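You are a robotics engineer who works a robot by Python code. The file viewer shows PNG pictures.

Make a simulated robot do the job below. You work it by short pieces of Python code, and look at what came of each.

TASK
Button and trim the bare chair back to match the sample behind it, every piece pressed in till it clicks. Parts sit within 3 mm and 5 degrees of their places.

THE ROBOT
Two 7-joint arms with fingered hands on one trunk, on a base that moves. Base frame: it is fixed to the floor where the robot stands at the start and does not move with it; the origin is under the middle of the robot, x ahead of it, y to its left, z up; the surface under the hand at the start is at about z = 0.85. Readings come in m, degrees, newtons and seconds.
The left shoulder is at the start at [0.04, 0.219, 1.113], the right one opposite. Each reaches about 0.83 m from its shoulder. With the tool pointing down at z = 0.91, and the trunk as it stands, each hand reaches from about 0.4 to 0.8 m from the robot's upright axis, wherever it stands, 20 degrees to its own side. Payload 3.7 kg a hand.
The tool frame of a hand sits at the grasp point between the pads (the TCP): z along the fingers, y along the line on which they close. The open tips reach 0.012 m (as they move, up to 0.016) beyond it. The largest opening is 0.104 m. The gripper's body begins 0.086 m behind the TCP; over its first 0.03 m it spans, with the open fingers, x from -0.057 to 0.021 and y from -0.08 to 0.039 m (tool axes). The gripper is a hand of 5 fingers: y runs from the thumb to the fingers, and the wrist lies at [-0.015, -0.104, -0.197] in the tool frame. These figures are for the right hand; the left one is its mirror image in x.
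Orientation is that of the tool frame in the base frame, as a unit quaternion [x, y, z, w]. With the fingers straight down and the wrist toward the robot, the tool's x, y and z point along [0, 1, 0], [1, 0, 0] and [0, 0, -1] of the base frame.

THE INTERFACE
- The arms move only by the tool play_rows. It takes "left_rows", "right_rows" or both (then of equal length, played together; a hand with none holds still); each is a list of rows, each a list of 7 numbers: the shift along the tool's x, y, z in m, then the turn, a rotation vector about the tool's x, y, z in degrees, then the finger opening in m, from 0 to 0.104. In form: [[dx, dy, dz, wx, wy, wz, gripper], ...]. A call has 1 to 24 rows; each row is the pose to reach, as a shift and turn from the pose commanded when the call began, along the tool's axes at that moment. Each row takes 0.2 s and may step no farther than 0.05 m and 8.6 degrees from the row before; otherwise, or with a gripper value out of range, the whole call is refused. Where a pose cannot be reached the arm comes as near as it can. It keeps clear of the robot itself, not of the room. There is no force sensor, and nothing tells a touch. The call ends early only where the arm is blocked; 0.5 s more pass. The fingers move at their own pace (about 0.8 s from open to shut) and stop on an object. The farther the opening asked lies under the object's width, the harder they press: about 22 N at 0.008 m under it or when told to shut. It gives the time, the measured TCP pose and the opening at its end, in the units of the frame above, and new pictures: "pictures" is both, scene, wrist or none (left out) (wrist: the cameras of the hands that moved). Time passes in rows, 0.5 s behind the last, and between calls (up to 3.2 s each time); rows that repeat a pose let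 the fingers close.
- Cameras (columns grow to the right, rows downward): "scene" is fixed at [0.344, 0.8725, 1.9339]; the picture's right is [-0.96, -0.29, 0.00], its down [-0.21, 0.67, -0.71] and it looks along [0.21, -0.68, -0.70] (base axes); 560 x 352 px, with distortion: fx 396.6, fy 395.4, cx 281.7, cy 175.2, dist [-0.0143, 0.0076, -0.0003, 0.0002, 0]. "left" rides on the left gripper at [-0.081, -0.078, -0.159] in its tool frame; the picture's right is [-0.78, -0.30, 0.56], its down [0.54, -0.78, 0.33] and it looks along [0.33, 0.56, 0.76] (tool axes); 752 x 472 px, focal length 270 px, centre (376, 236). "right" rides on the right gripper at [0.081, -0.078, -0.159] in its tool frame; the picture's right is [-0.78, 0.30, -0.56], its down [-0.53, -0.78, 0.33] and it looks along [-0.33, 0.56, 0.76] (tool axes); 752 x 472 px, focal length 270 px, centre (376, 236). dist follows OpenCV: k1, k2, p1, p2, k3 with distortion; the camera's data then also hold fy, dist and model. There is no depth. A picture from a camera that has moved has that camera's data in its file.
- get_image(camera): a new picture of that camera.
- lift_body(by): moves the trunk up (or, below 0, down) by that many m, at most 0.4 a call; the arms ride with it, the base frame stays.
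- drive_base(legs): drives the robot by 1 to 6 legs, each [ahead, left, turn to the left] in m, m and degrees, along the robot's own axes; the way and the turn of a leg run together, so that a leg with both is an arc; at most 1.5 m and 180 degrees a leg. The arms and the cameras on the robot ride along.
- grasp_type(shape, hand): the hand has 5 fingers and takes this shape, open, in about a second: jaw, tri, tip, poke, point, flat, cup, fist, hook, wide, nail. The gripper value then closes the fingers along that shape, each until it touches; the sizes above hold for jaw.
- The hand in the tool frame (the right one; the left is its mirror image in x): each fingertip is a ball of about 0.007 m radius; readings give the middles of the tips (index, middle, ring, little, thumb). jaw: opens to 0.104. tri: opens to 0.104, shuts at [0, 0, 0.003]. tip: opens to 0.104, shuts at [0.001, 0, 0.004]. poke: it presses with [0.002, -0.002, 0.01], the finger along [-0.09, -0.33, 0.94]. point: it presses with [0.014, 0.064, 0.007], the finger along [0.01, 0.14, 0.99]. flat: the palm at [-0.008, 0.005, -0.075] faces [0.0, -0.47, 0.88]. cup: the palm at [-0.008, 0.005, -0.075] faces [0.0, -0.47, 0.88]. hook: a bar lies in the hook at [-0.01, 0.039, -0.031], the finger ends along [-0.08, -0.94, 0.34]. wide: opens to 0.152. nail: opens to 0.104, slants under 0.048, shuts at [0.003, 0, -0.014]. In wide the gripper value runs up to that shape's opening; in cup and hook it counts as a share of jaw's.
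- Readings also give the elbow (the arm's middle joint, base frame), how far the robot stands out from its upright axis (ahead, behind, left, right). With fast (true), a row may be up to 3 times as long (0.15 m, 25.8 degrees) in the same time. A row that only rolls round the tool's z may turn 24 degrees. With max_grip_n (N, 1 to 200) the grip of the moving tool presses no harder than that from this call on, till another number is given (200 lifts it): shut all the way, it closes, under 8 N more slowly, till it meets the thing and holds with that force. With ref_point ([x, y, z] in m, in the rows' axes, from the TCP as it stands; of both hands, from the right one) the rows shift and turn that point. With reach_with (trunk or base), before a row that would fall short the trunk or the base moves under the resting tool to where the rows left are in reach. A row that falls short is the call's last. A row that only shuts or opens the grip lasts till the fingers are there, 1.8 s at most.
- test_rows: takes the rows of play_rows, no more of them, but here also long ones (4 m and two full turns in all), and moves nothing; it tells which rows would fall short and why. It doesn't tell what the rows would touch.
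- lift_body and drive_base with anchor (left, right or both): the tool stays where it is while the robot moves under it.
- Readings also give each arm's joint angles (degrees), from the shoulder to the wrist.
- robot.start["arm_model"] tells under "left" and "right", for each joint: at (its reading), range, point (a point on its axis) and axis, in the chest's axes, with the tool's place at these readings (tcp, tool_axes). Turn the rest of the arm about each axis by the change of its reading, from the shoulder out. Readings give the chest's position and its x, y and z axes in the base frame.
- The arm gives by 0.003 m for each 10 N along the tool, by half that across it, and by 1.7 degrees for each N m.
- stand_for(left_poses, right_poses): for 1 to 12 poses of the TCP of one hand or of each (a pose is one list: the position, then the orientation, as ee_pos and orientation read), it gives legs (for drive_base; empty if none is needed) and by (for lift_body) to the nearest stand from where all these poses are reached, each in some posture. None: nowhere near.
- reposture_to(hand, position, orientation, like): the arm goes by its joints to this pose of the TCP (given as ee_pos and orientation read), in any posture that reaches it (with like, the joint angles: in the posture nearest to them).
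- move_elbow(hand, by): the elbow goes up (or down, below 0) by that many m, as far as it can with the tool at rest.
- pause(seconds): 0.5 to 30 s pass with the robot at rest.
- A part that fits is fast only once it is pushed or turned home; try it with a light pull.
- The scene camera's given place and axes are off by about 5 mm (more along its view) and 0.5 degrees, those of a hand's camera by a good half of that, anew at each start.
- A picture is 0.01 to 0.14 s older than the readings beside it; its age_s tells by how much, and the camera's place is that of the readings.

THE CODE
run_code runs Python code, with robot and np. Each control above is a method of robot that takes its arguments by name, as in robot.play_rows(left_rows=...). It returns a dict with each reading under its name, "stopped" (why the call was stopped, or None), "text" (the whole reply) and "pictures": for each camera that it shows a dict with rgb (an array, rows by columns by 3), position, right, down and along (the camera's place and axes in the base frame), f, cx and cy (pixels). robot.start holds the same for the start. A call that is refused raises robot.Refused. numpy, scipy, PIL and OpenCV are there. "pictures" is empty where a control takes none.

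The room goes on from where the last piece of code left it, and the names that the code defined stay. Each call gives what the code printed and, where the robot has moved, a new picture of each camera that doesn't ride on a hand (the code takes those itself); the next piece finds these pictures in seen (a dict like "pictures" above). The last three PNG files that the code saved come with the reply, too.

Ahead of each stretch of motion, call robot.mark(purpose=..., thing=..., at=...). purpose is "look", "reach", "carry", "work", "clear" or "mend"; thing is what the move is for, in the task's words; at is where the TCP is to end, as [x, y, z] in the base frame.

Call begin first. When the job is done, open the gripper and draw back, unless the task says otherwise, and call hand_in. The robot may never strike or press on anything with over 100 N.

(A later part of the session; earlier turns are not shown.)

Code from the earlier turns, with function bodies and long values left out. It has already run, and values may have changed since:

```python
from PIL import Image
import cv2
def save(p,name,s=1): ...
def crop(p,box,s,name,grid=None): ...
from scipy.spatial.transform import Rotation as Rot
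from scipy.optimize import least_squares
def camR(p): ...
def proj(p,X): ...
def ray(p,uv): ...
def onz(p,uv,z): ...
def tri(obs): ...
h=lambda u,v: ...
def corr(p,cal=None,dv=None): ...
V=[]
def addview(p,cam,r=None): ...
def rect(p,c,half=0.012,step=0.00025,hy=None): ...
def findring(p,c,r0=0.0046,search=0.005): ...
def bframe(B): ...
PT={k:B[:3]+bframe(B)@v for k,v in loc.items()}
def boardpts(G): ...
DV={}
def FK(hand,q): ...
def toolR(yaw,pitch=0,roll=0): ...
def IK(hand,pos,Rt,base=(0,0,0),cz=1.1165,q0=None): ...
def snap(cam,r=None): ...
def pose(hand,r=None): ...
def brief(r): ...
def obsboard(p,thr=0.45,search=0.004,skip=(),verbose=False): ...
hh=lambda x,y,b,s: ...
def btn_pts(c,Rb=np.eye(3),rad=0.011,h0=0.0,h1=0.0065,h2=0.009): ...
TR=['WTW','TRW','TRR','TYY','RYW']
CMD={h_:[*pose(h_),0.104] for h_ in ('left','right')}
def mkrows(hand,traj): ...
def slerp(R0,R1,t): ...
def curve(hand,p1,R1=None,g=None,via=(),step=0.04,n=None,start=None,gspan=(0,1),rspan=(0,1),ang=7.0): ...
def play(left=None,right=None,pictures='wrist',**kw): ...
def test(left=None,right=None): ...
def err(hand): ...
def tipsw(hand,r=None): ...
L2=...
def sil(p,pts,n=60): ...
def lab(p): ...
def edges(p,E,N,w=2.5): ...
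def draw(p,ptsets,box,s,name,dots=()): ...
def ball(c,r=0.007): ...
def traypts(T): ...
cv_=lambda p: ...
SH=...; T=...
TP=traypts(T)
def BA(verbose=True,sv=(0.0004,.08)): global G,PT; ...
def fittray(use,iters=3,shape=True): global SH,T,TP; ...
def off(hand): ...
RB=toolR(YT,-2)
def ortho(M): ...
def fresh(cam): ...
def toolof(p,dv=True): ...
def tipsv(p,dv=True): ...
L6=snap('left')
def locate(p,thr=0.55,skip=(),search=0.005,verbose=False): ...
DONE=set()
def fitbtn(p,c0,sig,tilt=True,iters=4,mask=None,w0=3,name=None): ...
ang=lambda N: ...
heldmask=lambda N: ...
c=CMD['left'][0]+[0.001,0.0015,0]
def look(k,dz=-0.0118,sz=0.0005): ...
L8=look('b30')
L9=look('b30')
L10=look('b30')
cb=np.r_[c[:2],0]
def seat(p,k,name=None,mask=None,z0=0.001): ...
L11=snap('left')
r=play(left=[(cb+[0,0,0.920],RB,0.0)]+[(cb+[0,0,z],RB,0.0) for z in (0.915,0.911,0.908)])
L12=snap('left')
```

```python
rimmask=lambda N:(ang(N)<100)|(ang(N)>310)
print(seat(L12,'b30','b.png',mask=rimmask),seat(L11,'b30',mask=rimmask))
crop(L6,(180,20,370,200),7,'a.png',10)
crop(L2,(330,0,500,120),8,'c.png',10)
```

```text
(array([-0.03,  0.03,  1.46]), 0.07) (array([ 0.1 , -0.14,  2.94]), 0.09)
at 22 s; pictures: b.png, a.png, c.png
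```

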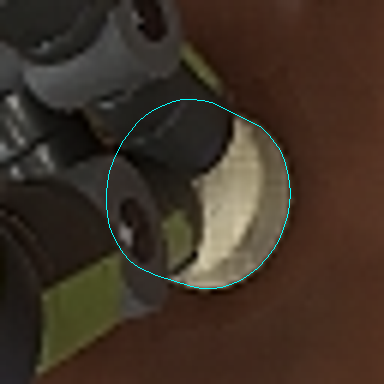

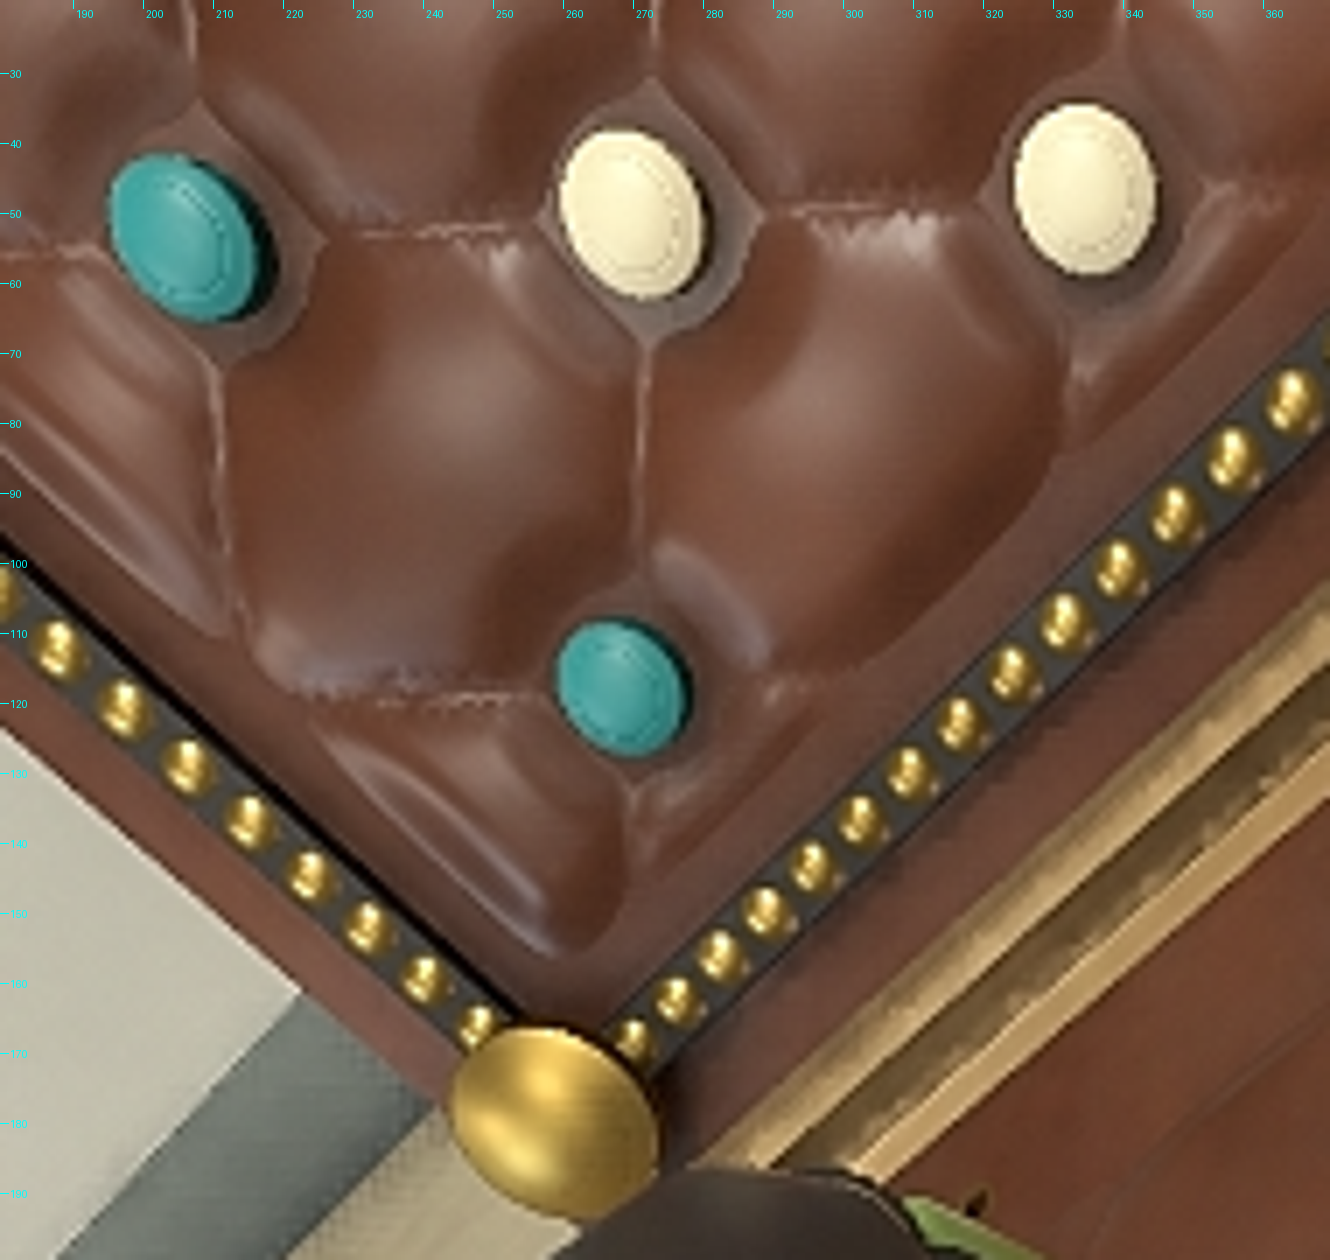

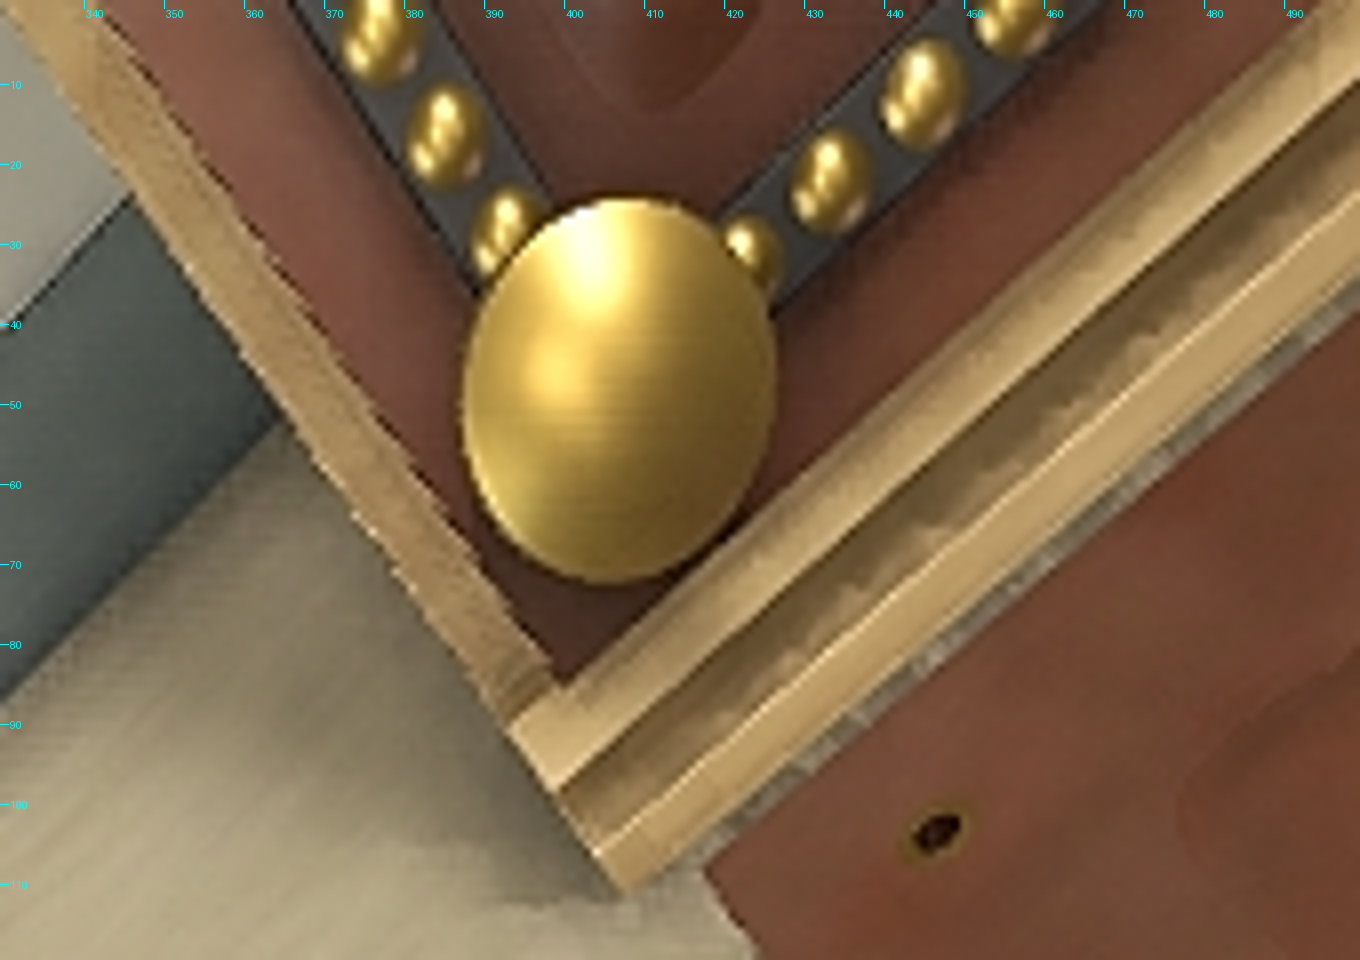

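```python
r=play(left=[(cb+[0,0,z],RB,0.0) for z in (0.906,0.904)])
print(err('left'),r['left_fingertips'])
L13=snap('left');locate(L13,verbose=True,skip=['b30']);print(toolof(L13)[0],CMD['left'][0])
print(seat(L13,'b30','b.png',mask=rimmask))
crop(L13,(350,245,430,325),13,'a.png',10)
```

```text
left at [ 0.605  -0.0485  0.9143] err mm [ 0.4  0.2 10.3] deg [-0.09 -0.75  0.01] w 0.0 [[-0.0079, 0.0014, 0.0036], [0.0098, 0.0029, 0.0027], [0.0257, -0.0066, -0.0613], [0.0357, -0.0069, -0.0654], [0.0012, -0.0061, 0.0023]]
locate 13 rms 0.10400000000000001 [-0.1 -0.4 -0.6]
[ 0.604  -0.0499  0.9138] [ 0.6046 -0.0487  0.904 ]
(array([-0.04,  0.04,  1.36]), 0.07)
at 22 s; pictures: scene, b.png, a.png
```

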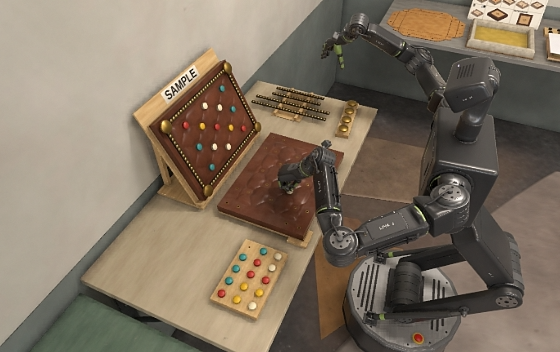

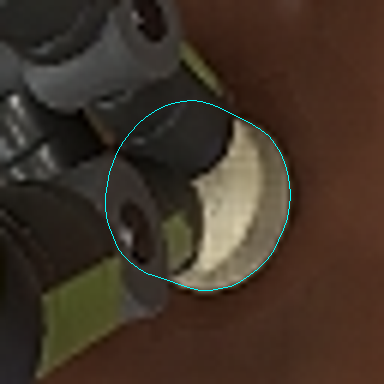

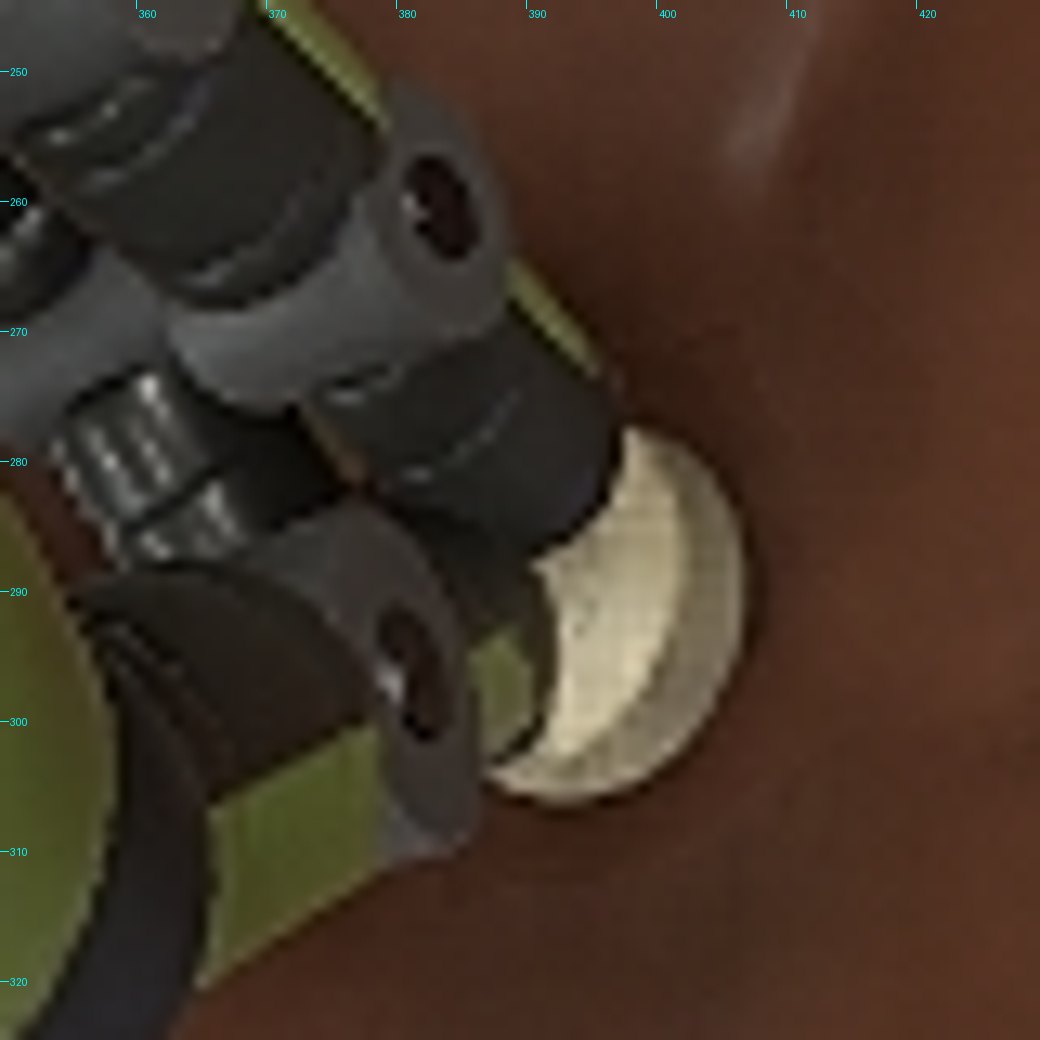

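```python
r=play(left=[(cb+[0,0,0.912],RB,0.0),(cb+[0,0,0.920],RB,0.005),(cb+[0,0,0.921],RB,0.034)])
print(err('left'),r['left_fingertips'])
L14=snap('left');locate(L14,verbose=True,skip=['b30']);print(toolof(L14)[0],CMD['left'][0])
print(seat(L14,'b30','b.png'),seat(L14,'b30',mask=rimmask))
crop(L14,(350,245,430,325),13,'a.png',10)
```

```text
left at [ 0.6042 -0.0468  0.9187] err mm [-0.4  1.9 -2.3] deg [0.28 0.04 0.02] w 0.0322 [[-0.0088, 0.0238, 0.0041], [0.0084, 0.024, 0.0039], [0.0241, -0.0061, -0.0555], [0.0365, -0.0083, -0.062], [-0.0003, -0.0255, 0.0036]]
locate 13 rms 0.144 [ 0.1  0.6 -0.5]
[ 0.6035 -0.0482  0.9193] [ 0.6046 -0.0487  0.921 ]
(array([-0.03,  0.04,  1.39]), 0.16) (array([-0.02,  0.03,  1.38]), 0.06)
at 23 s; pictures: scene, b.png, a.png
```

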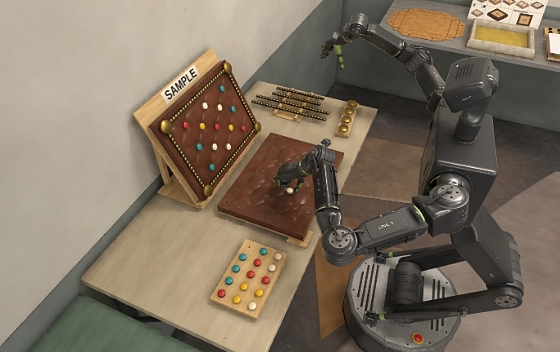

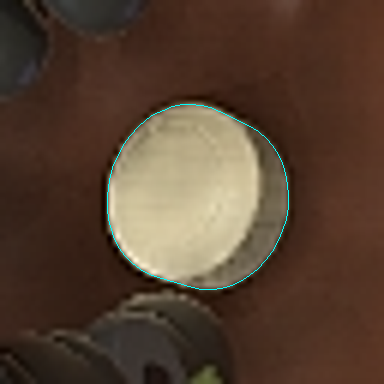

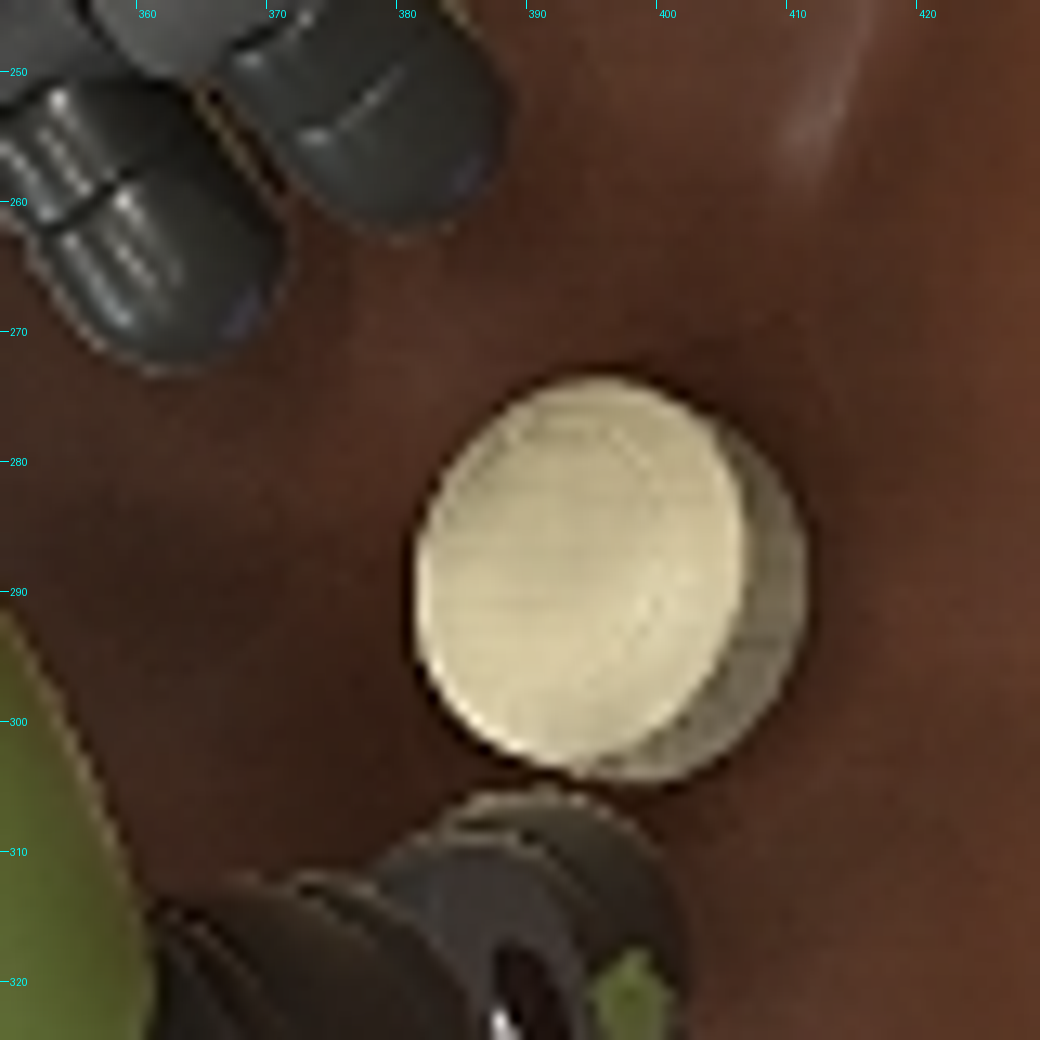

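```python
cb=np.r_[PT['b30'][:2]+[0.0005,0.0010],0]
r=play(left=[(cb+[0,0,0.912],RB,0.034),(cb+[0,0,0.9052],RB,0.034),(cb+[0,0,0.9052],RB,0.0),(cb+[0,0,0.908],RB,0.0),(cb+[0,0,0.9105],RB,0.0)],max_grip_n=4)
print(err('left'),r['left_fingertips'])
L15=snap('left');locate(L15,verbose=True,skip=['b30']);print(toolof(L15)[0],CMD['left'][0])
print(seat(L15,'b30','b.png',mask=heldmask))
crop(L15,(350,245,430,325),13,'a.png',10)
```

```text
left at [ 0.6039 -0.0479  0.9072] err mm [-0.4  1.3 -3.3] deg [0.28 0.04 0.02] w 0.012 [[-0.0089, 0.0123, 0.0053], [0.0076, 0.0128, 0.0025], [0.0252, -0.0065, -0.0607], [0.0356, -0.007, -0.0668], [-0.0002, -0.0139, 0.0028]]
locate 12 rms 0.084 [ 0.2  0.8 -0.9]
[ 0.6033 -0.0488  0.9087] [ 0.6043 -0.0492  0.9105]
(array([-0.11,  0.82,  0.3 ]), 0.5)
at 26 s; pictures: scene, b.png, a.png
```

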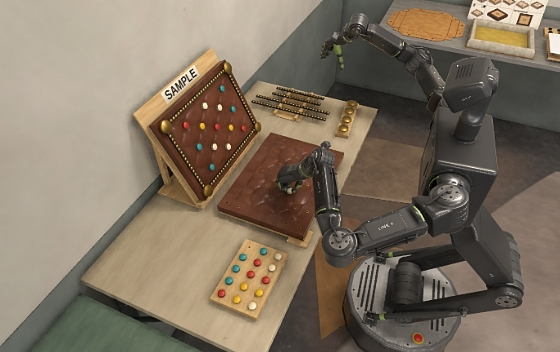

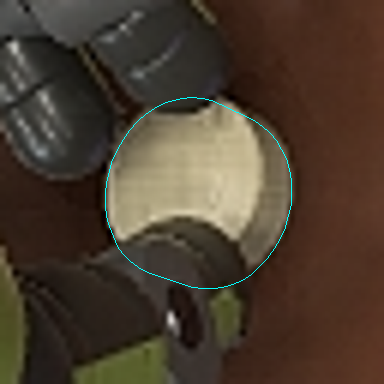

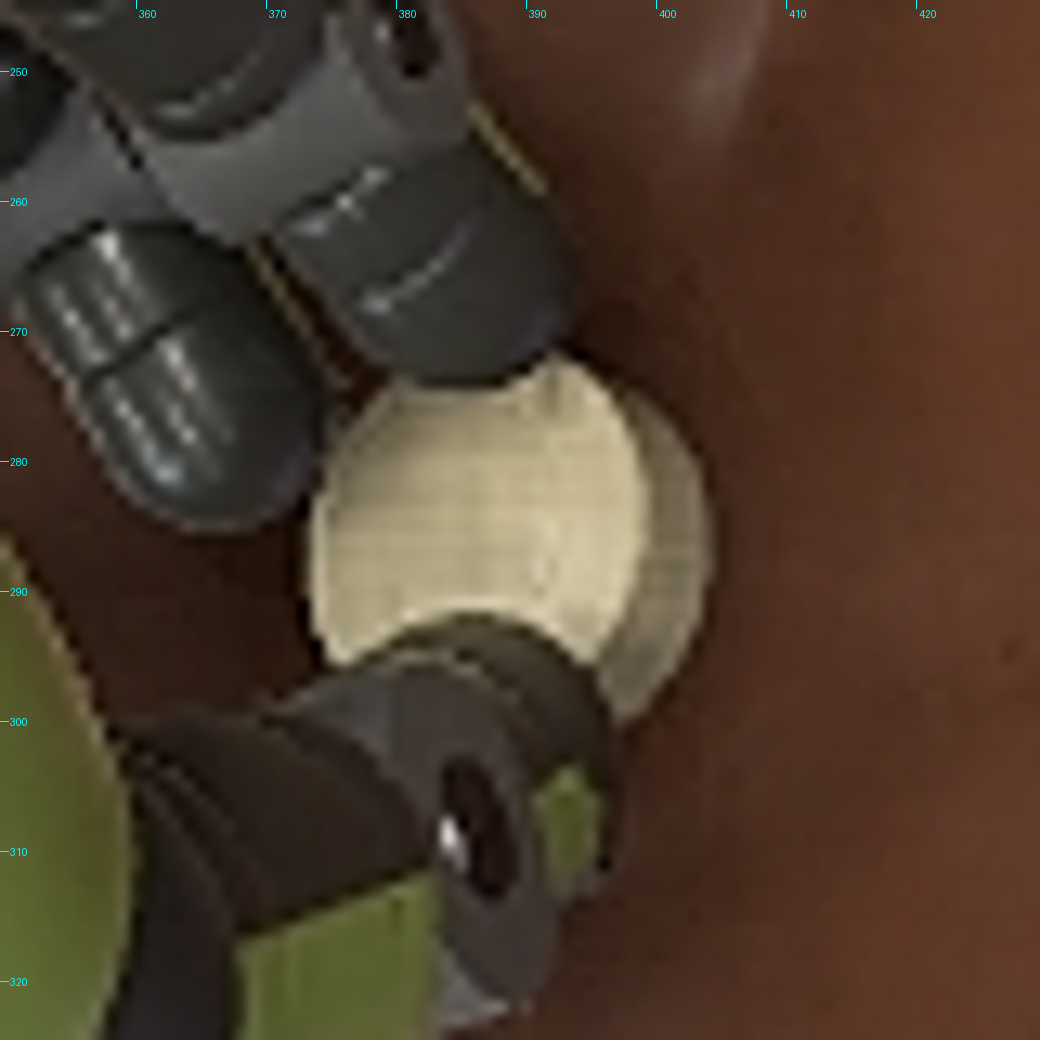

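```python
print(seat(L15,'b30',mask=rimmask))
DONE.add('b30');TAKEN={(0,0)}
HANDL=np.array([(0,315),(130,298),(280,186),(310,188),(350,200),(388,242),(388,258),(365,270),(350,262),(355,300),(365,310),(398,308),(404,325),(396,342),(350,358),(282,332),(262,385),(218,428),(205,472),(0,472)],np.float32)
def locate_tray(p,verbose=True):
    DV.pop(p['id'],None);p['ob']=[];locate(p,thr=0.6)
    q=cv_(p);A=[PT[k] for k,_ in p['ob']];U=[u for _,u in p['ob']];w=[0.2]*len(A)
    for k,X in TP.items():
        if k in TAKEN: continue
        uv=proj(q,X+[0,0,.004])[0]
        if not(25<uv[0]<727 and 25<uv[1]<445) or cv2.pointPolygonTest(HANDL,(float(uv[0]),float(uv[1])),True)>-16: continue
        x,e,_=fitbtn(p,X,np.array([.003,.003,.00002]),False,iters=3)
        if e<0.45: A.append(X+[0,0,.004]);U.append(proj(q,x[:3]+[0,0,.004])[0]);w.append(0.35)
    A=np.array(A);U=np.array(U);w=np.array(w)[:,None]
    f=lambda d:np.r_[((proj(corr(p,dv=d),A)-U)/w).ravel(),d/np.r_[[0.001]*3,[np.radians(.1)]*3]]
    s=least_squares(f,np.zeros(6),x_scale=0.001,loss='soft_l1',f_scale=2);DV[p['id']]=s.x
    if verbose: print('tray locate',len(p['ob']),len(A),np.sqrt((s.fun[:-6]**2).mean()).round(2),(s.x[:3]*1000).round(1))
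COL={'W':'white','T':'teal','R':'red','Y':'yellow'}
name=lambda k:COL[TR[k[0]][k[1]]]+' button'
GZ=0.0135   # true TCP height over the button's base
def goto_tray(k,first=()):
    tg=TP[k]+[0,0.0005,GZ];cmd=tg+[0.0006,0.0002,0.0006]
    robot.mark(purpose='reach',thing=name(k),at=list(map(float,tg)))
    tr=list(first);st=tr[-1] if tr else CMD['left']
    pre=cmd+[0,0,0.016]
    tr+=curve('left',pre,RB,0.036,via=[np.r_[st[0][:2],0.965],np.r_[cmd[:2],0.965]],start=st,gspan=(0,0.5))
    tr+=[(cmd+[0,0,0.007],RB,0.036),(cmd,RB,0.036)]
    r=play(left=tr);p=snap('left');locate_tray(p);t,Rt=toolof(p)
    print(err('left'));print('vision tcp - wanted',((t-tg)*1000).round(1))
    return p,tg-t
p,d=goto_tray((1,1),first=[(cb+[0,0,0.913],RB,0.032),(cb+[0,0,0.922],RB,0.036)])
draw(cv_(p),[btn_pts(TP[k],rad=SH[0],h1=SH[1],h2=SH[2]) for k in TP],(300,190,500,440),4,'a.png');
```

```text
(array([-0.11,  0.12,  1.28]), 0.18)
tray locate 2 9 1.97 [-0.1  0.2 -0.4]
left at [0.6171 0.2522 0.8818] err mm [-2.2  1.2 -0.8] deg [0.28 0.04 0.02] w 0.0373
vision tcp - wanted [-1.6 -0.1  0.3]
at 30 s; pictures: scene, a.png
```

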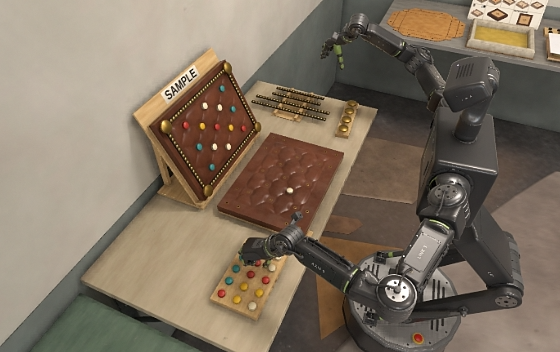

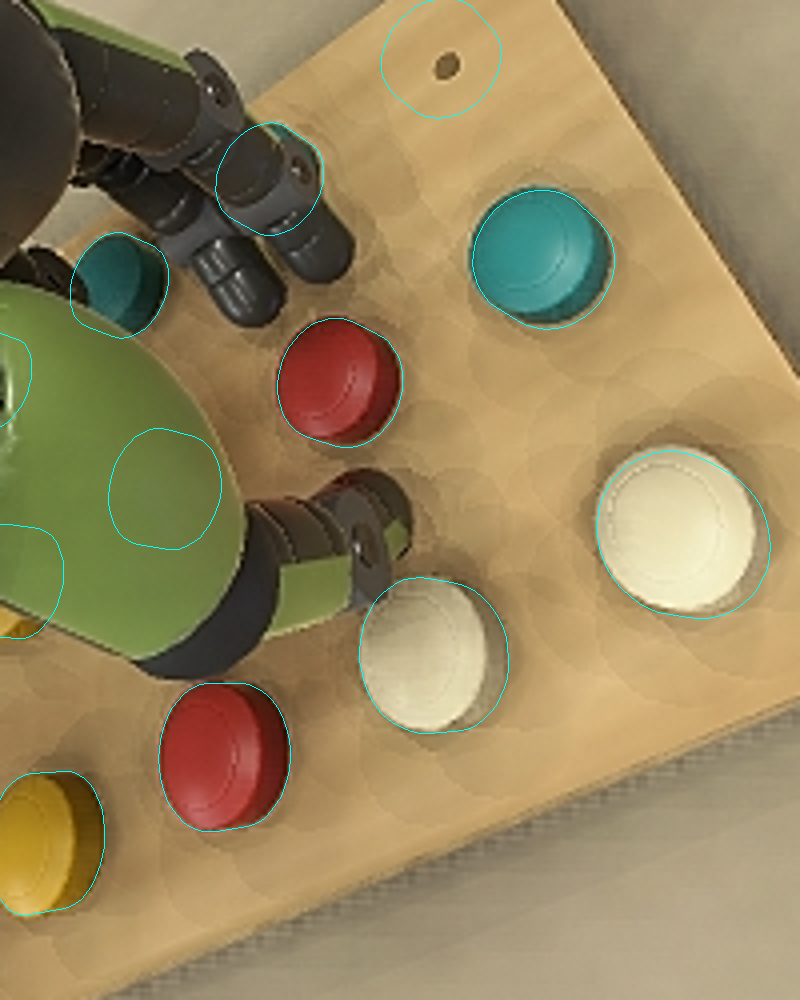

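```python
def grip_delta(p,k):
    x,e,_=fitbtn(p,TP[k],np.array([.003,.003,.00002]),False);t,_=toolof(p)
    d=x[:3]+[-0.0003,0.0008,GZ]-t
    print('button vs grid',((x[:3]-TP[k])*1000).round(1),round(e,2),'shift',(d*1000).round(1));return d
def pick_carry(k,b,d,grip=16):
    pg=CMD['left'][0]+d
    robot.mark(purpose='reach',thing=name(k),at=list(map(float,pg)))
    r=play(left=[(pg,RB,0.030),(pg,RB,0.0)],max_grip_n=grip,pictures='none')
    print('gripped',r['left_gripper_width'],np.array(r['left_fingertips'])[[0,1,4]].ravel())
    if not 0.014<r['left_gripper_width']<0.025: return None
    TAKEN.add(k)
    tg=PT[b]+[0.001,0.0013,0.034]
    robot.mark(purpose='carry',thing=name(k),at=list(map(float,tg)))
    tr=[(pg+[0,0,z],RB,0.0) for z in (0.005,0.014,0.026)]
    tr+=curve('left',tg,RB,via=[np.r_[pg[:2],0.975],np.r_[tg[:2],0.985]],start=tr[-1])
    r=play(left=tr)
    print('held',r['left_gripper_width'],np.array(r['left_fingertips'])[[0,1,4]].ravel())
    p=snap('left');locate(p,verbose=True,skip=[b]);t,Rt=toolof(p)
    x,e,im=fitbtn(p,t+[0,0,-GZ-0.0002],np.array([.003,.003,.0003]),True,mask=heldmask,name='b.png')
    print('cmd err',((t-CMD['left'][0])*1000).round(1),'in hand',((x[:3]-t)*1000).round(1),np.degrees(x[3:]).round(1),round(e,2),'to hole',((x[:3]-PT[b])*1000).round(1))
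    return p,x
d=grip_delta(p,(1,1))
p,x=pick_carry((1,1),'b00',d);crop(p,(350,245,430,325),10,'a.png',10)
```

```text
button vs grid [ 0.7  0.2 -0. ] 0.16 shift [ 2.   0.7 -0.3]
gripped 0.0142 [-0.0088  0.0151  0.0033  0.0098  0.0122  0.0032  0.0001 -0.014   0.0035]
held 0.0002 [-0.0089  0.0041  0.0027  0.0095  0.0016  0.0026 -0.0007 -0.0017  0.0021]
locate 6 rms 0.146 [ 0.4 -0.2  0.2]
cmd err [-0.6 -1.3  0. ] in hand [  0.7   0.3 -13.7] [-1. -0.] 0.17 to hole [ 1.2  0.3 20.3]
at 35 s; pictures: scene, b.png, a.png
```

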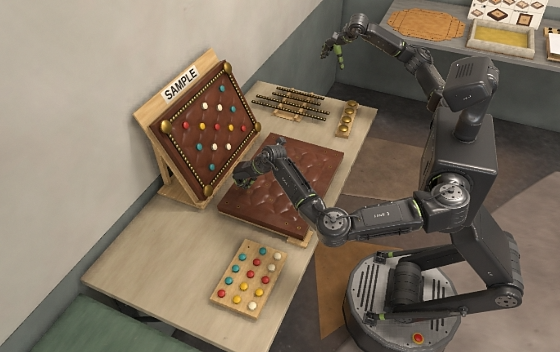

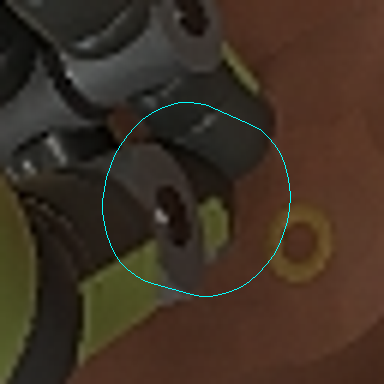

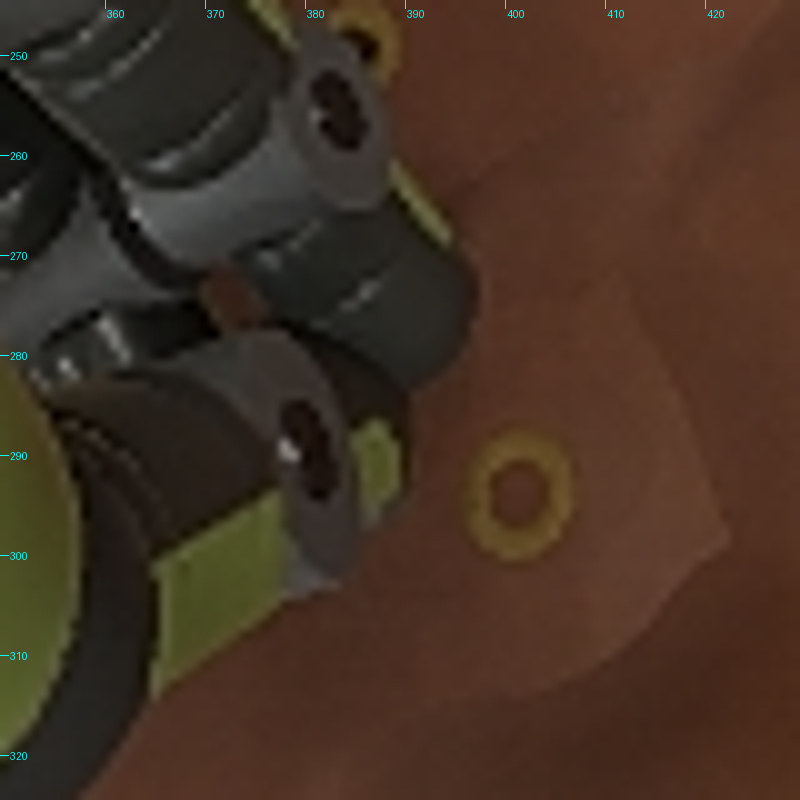

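```python
TAKEN.discard((1,1))
Sx=snap('scene');crop(Sx,(205,230,300,325),8,'b.png',10)
GZ=0.0112
def goto_tray(k,first=(),purpose='reach'):
    tg=TP[k]+[0.0003,0.0008,GZ];cmd=tg+OFFT
    robot.mark(purpose=purpose,thing=name(k),at=list(map(float,tg)))
    tr=list(first);st=tr[-1] if tr else CMD['left']
    pre=cmd+[0,0,0.018]
    tr+=curve('left',pre,RB,0.036,via=[np.r_[st[0][:2],0.965],np.r_[cmd[:2],0.965]],start=st,gspan=(0,0.5))
    tr+=[(cmd+[0,0,0.008],RB,0.036),(cmd+[0,0,0.002],RB,0.036)]
    r=play(left=tr);p=snap('left');locate_tray(p);t,Rt=toolof(p)
    print(err('left'));print('vision tcp - cmd',((t-CMD['left'][0])*1000).round(1))
    return p
OFFT=np.array([0.0018,0.0003,0.0004])
p=goto_tray((1,1),purpose='mend');d=grip_delta(p,(1,1))
draw(cv_(p),[btn_pts(TP[k],rad=SH[0],h1=SH[1],h2=SH[2]) for k in TP],(300,190,500,440),4,'a.png');
```

```text
tray locate 2 8 4.84 [-0.8  0.7 -0.2]
left at [0.6214 0.253  0.8813] err mm [ 0.6  1.6 -0.8] deg [0.28 0.04 0.02] w 0.0338
vision tcp - cmd [-1.8  1.   0.1]
button vs grid [ 2.4 -0.3  0. ] 0.16 shift [ 1.7 -1.6 -2.5]
at 38 s; pictures: scene, b.png, a.png
```

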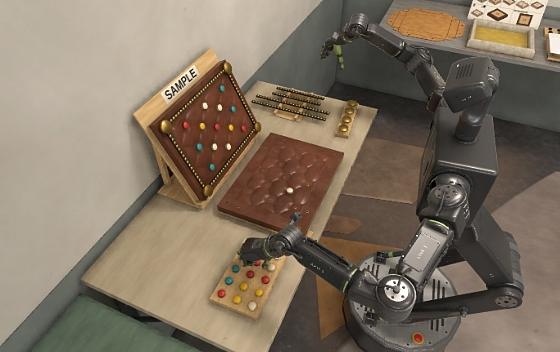

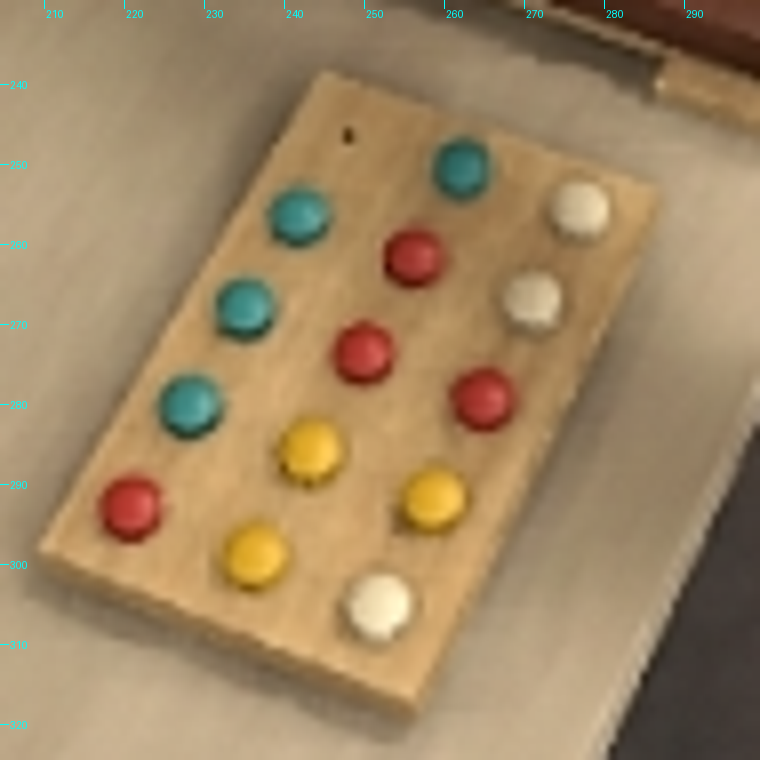

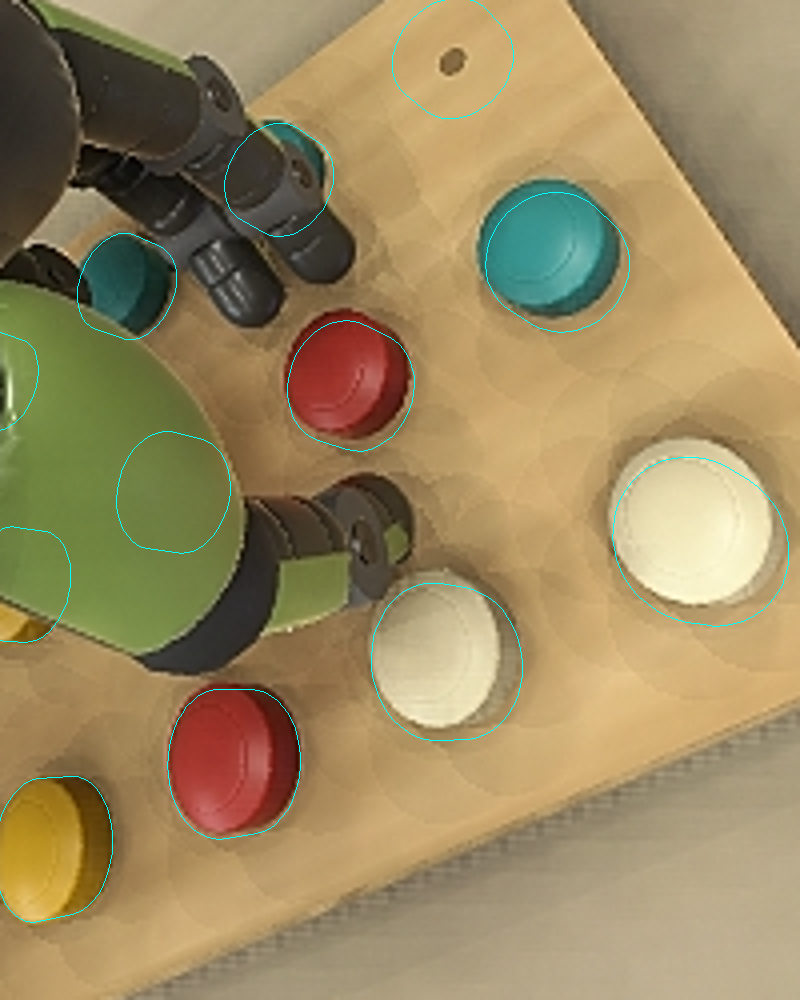

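```python
def locate_tray(p,verbose=True):
    global T,TP
    DV.pop(p['id'],None);p['ob']=[];locate(p,thr=0.6)
    for rep in range(2):
        q=cv_(p);ks=[];U=[]
        for k,X in TP.items():
            if k in TAKEN: continue
            uv=proj(q,X+[0,0,.004])[0]
            if not(25<uv[0]<727 and 25<uv[1]<445) or cv2.pointPolygonTest(HANDL,(float(uv[0]),float(uv[1])),True)>-14: continue
            x,e,_=fitbtn(p,X,np.array([.003,.003,.00002]),False,iters=3,w0=4 if rep==0 else 2)
            if e<0.45: ks.append(k);U.append(proj(q,x[:3]+[0,0,.004])[0])
        def tray(d):
            Tn=T.copy();c0=TP[(2,1)];Tn[3]+=d[2];Tn[:2]+=d[:2]+(c0-traypts(Tn)[(2,1)])[:2];return Tn
        def f(d):
            qq=corr(p,dv=d[:6]);tp=traypts(tray(d[6:]));r=[d[:6]/np.r_[[0.0008]*3,[np.radians(.1)]*3],d[6:]/[0.002,0.002,0.01]]
            if ks: r.append(((proj(qq,np.array([tp[k] for k in ks])+[0,0,.004])-U)/0.35).ravel())
            if p['ob']: r.append(((proj(qq,np.array([PT[k] for k,_ in p['ob']]))-[u for _,u in p['ob']])/0.2).ravel())
            return np.concatenate(r)
        s=least_squares(f,np.zeros(9),x_scale=0.001,loss='soft_l1',f_scale=2);DV[p['id']]=s.x[:6];T=tray(s.x[6:]);TP=traypts(T)
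    if verbose: print('tray locate',len(p['ob']),len(ks),np.sqrt((s.fun[9:]**2).mean()).round(2),(s.x[:3]*1000).round(1),'tray mid',TP[(2,1)][:2],np.degrees(T[3]).round(2))
locate_tray(p);print(toolof(p)[0],CMD['left'][0]);d=grip_delta(p,(1,1))
draw(cv_(p),[btn_pts(TP[k],rad=SH[0],h1=SH[1],h2=SH[2]) for k in TP],(300,190,500,440),4,'a.png');
```

```text
tray locate 2 7 0.64 [0.1 0.1 0.9] tray mid [0.6257 0.2942] -5.49
[0.6201 0.2517 0.8813] [0.6208 0.2514 0.8821]
button vs grid [ 0.3 -0.5 -0. ] 0.14 shift [ 1.3 -2.  -1.7]
at 38 s; pictures: a.png
```

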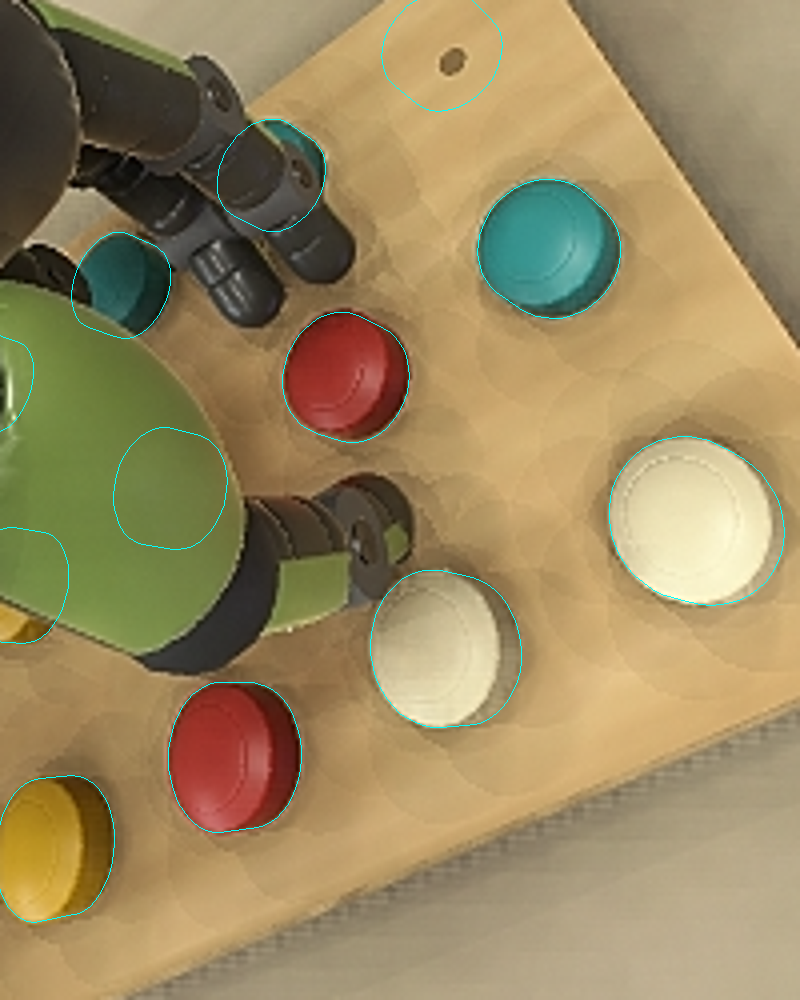

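```python
GZ=0.0108;HZ=0.0119
def pick(k,d,grip=12):
    pg=CMD['left'][0]+d
    robot.mark(purpose='reach',thing=name(k),at=list(map(float,pg)))
    r=play(left=[(pg,RB,0.032),(pg,RB,0.0)],max_grip_n=grip,pictures='wrist')
    tp=np.array(r['left_fingertips']);span=(tp[0,1]+tp[1,1])/2-tp[4,1]
    print('gripped',r['left_gripper_width'],round(span,4),tp[[0,1,4]].ravel())
    return span>0.0288
def carry(k,b):
    pg=CMD['left'][0];TAKEN.add(k)
    tg=PT[b]+[0.001,0.0018,0.034]
    robot.mark(purpose='carry',thing=name(k),at=list(map(float,tg)))
    tr=[(pg+[0,0,z],RB,0.0) for z in (0.004,0.013,0.026)]
    tr+=curve('left',tg,RB,via=[np.r_[pg[:2],0.975],np.r_[tg[:2],0.985]],start=tr[-1])
    r=play(left=tr)
    print('held',r['left_gripper_width'],np.array(r['left_fingertips'])[[0,1,4]].ravel())
    p=snap('left');locate(p,verbose=True,skip=[b]);t,Rt=toolof(p)
    x,e,im=fitbtn(p,t+[0,0,-HZ],np.array([.003,.003,.0003]),True,mask=heldmask,name='b.png')
    print('cmd err',((t-CMD['left'][0])*1000).round(1),'in hand',((x[:3]-t)*1000).round(1),np.degrees(x[3:]).round(1),round(e,2),'to hole',((x[:3]-PT[b])*1000).round(1))
    return p,x
d=grip_delta(p,(1,1))
if pick((1,1),d):
    p,x=carry((1,1),'b00');crop(p,(350,245,430,325),10,'a.png',10)
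else: crop(snap('left'),(350,245,430,325),10,'a.png',10)
```

```text
button vs grid [ 0.3 -0.5 -0. ] 0.14 shift [ 1.3 -2.  -2.1]
gripped 0.0118 0.0294 [-0.0087  0.0119  0.0045  0.0085  0.0124  0.0039 -0.0006 -0.0172  0.0025]
held 0.0113 [-0.0087  0.0119  0.0045  0.0085  0.0124  0.0039 -0.0006 -0.0172  0.0025]
locate 6 rms 0.168 [0.4 0.1 1.1]
cmd err [-0.4 -0.9 -1.9] in hand [ -1.4  -0.2 -12. ] [-6.8 -0.7] 0.28 to hole [-0.8  0.7 20.1]
at 43 s; pictures: scene, b.png, a.png
```

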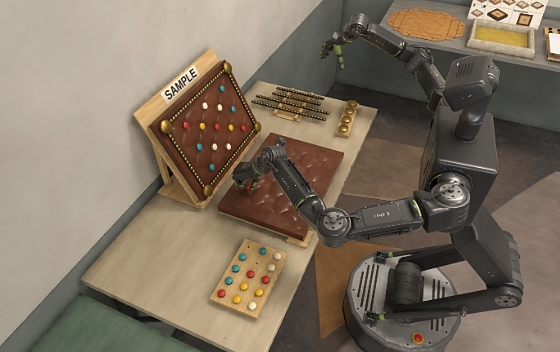

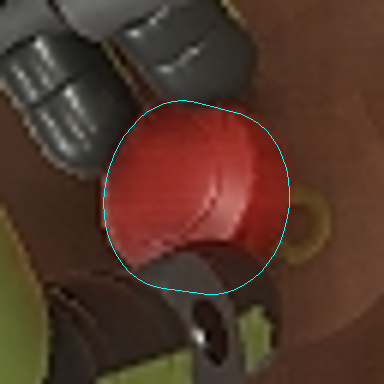

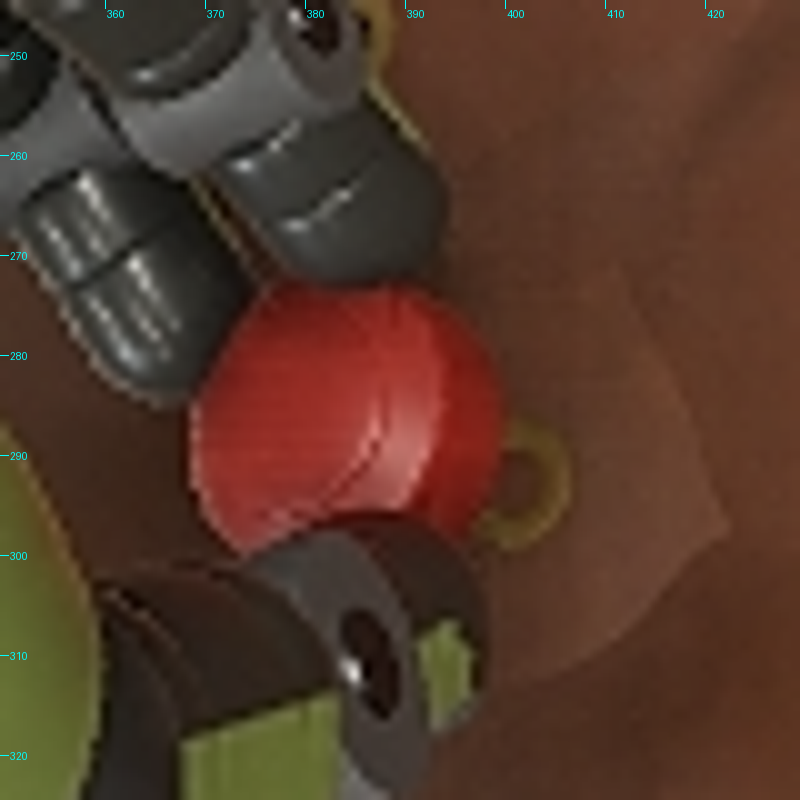

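```python
def circ(c,Rb,rad,hh_,n=48):
    a=np.linspace(0,2*np.pi,n,endpoint=False);return np.c_[np.cos(a)*rad,np.sin(a)*rad,np.full(n,hh_)]@Rb.T+c
q=cv_(L14);c0=PT['b30']+[0,0,0.0014]
y=np.array([0.011,0.0075])
for it in range(3):
    E,N=sil(q,circ(c0,np.eye(3),*y,200),48);e,g=edges(q,E,N,1.5)
    s=least_squares(lambda y:((sil(q,circ(c0,np.eye(3),*y,200),48)[0]-e)*N).sum(1),y,x_scale=0.001,loss='soft_l1',f_scale=.3);y=s.x
print(y,s.fun.round(1));TOPC=y
y=np.array([0.011,0.0]);m=(ang(N)<75)|(ang(N)>315)
for it in range(3):
    E,N=sil(q,circ(c0,np.eye(3),*y,200),48);e,g=edges(q,E,N,1.5)
    s=least_squares(lambda y:((sil(q,circ(c0,np.eye(3),*y,200),48)[0]-e)*N).sum(1)*m,y,x_scale=0.001,loss='soft_l1',f_scale=.3);y=s.x
print(y,s.fun.round(1));BOTC=y
def fitbtn2(p,c0,sig,t0=(0,0),name=None,skip=((40,125),)):
    q=cv_(p);x=np.r_[c0,np.radians(t0)]
    Rx=lambda x:Rot.from_rotvec([x[3],x[4],0]).as_matrix()
    def cur(x):
        E1,N=sil(q,circ(x[:3],Rx(x),*TOPC,120),48);E2,_=sil(q,circ(x[:3],Rx(x),*BOTC,120),48);return np.vstack([E1,E2]),np.vstack([N,N])
    for it in range(6):
        E,N=cur(x);a=ang(N);m=np.r_[np.ones(48,bool),((a<60)|(a>312))[48:]]
        for lo,hi in skip: m&=~((a>lo)&(a<hi))
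        e,g=edges(q,E,N,2.2 if it<3 else 1.2);w=np.minimum(g/6,1)*m
        f=lambda x:np.r_[((cur(x)[0]-e)*N).sum(1)*w/0.3,(x[:3]-c0)/sig,x[3:]/np.radians(10)]
        s=least_squares(f,x,x_scale=0.001,loss='soft_l1',f_scale=1);x=s.x
    im=draw(q,[circ(x[:3],Rx(x),*TOPC),circ(x[:3],Rx(x),*BOTC)],tuple(int(v) for v in np.r_[E.mean(0)-28,E.mean(0)+28]),10,name,dots=[x[:3]-Rx(x)[:,2]*0.012])
    return x,float(np.sqrt((s.fun[:96]**2).sum()/m.sum())*0.3),im
PH=p;ims=[]
for pp,b,sk in ((L6,'b30',((40,125),)),(PH,'b00',((40,125),(245,285)))):
    t,_=toolof(pp);x,e,im=fitbtn2(pp,t+[0,0,-HZ],np.array([.003,.003,.0005]),skip=sk);ims.append(np.array(im.resize((560,560))))
    ax=Rot.from_rotvec([x[3],x[4],0]).as_matrix()[:,2]
    print((x[:3]-t)*1000,np.degrees(x[3:]),e,'base',(x[:3]-PT[b])*1000,'tip',(x[:3]-0.012*ax-PT[b])*1000)
Image.fromarray(np.hstack(ims)).save('a.png')
```

```text
[0.0115 0.008 ] [ 0.1  0.  -0.1  0.  -0.   0.1  0.   0.1  0.1  0.1  0.3 -1.  -0.2 -0.2  0.2  0.   0.2 -0.   0.  -0.   0.1 -0.1 -0.3 -0.   0.1 -0.  -0.2 -0.1 -0.2
  0.1  0.1  0.3  0.1 -0.   0.2  0.1 -0.  -0.1  0.2  0.   0.1 -0.2 -0.3 -0.5  0.1  0.  -0.1  0.1]
[0.0113 0.0001] [ 0.1  0.   0.  -0.  -0.1 -0.   0.1 -0.1 -0.1 -0.  -0.1 -0.   0.   0.   0.  -0.  -0.  -0.  -0.  -0.  -0.  -0.  -0.  -0.   0.   0.  -0.  -0.  -0.
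  0.  -0.   0.  -0.   0.  -0.  -0.  -0.  -0.  -0.   0.   0.  -0.   0.  -0.   0.2  0.1  0.   0. ]
[  0.6856  -0.505  -12.343 ] [3.2363 0.6888] 0.29227449138456485 base [-0.7179 -1.1598 27.0694] tip [-0.8621 -0.4824 15.0894]
[ -1.1845   0.1345 -12.2812] [-0.1452  6.2782] 0.27635233937540576 base [-0.6342  1.0403 19.7699] tip [-1.9465  1.0099  7.842 ]
at 43 s; pictures: a.png
```

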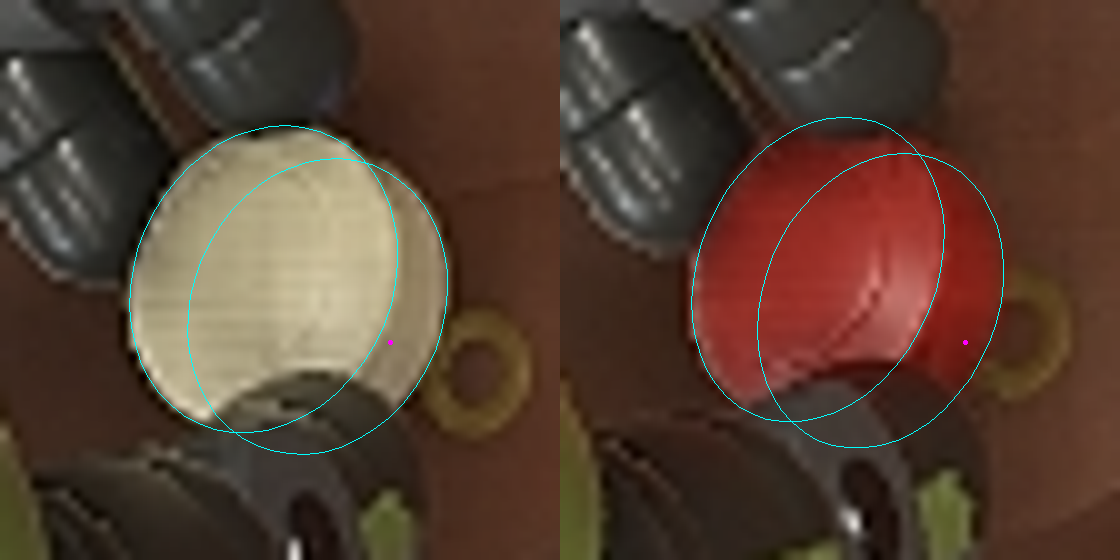

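```python
def big(p,box,s=14,gain=1.5):
    a=np.array(Image.fromarray(p['rgb']).crop(box).resize(((box[2]-box[0])*s,(box[3]-box[1])*s),Image.BICUBIC)).astype(float)
    return np.clip((a/255)**0.8*255*gain,0,255).astype(np.uint8)
prev=[v for v in V if v['cam']=='left'][-2]
bx=(360,260,410,310)
Image.fromarray(np.hstack([big(prev,bx,15,1.3),big(PH,bx,15,1.3)])).save('a.png')
```

```text
at 43 s; pictures: a.png
```

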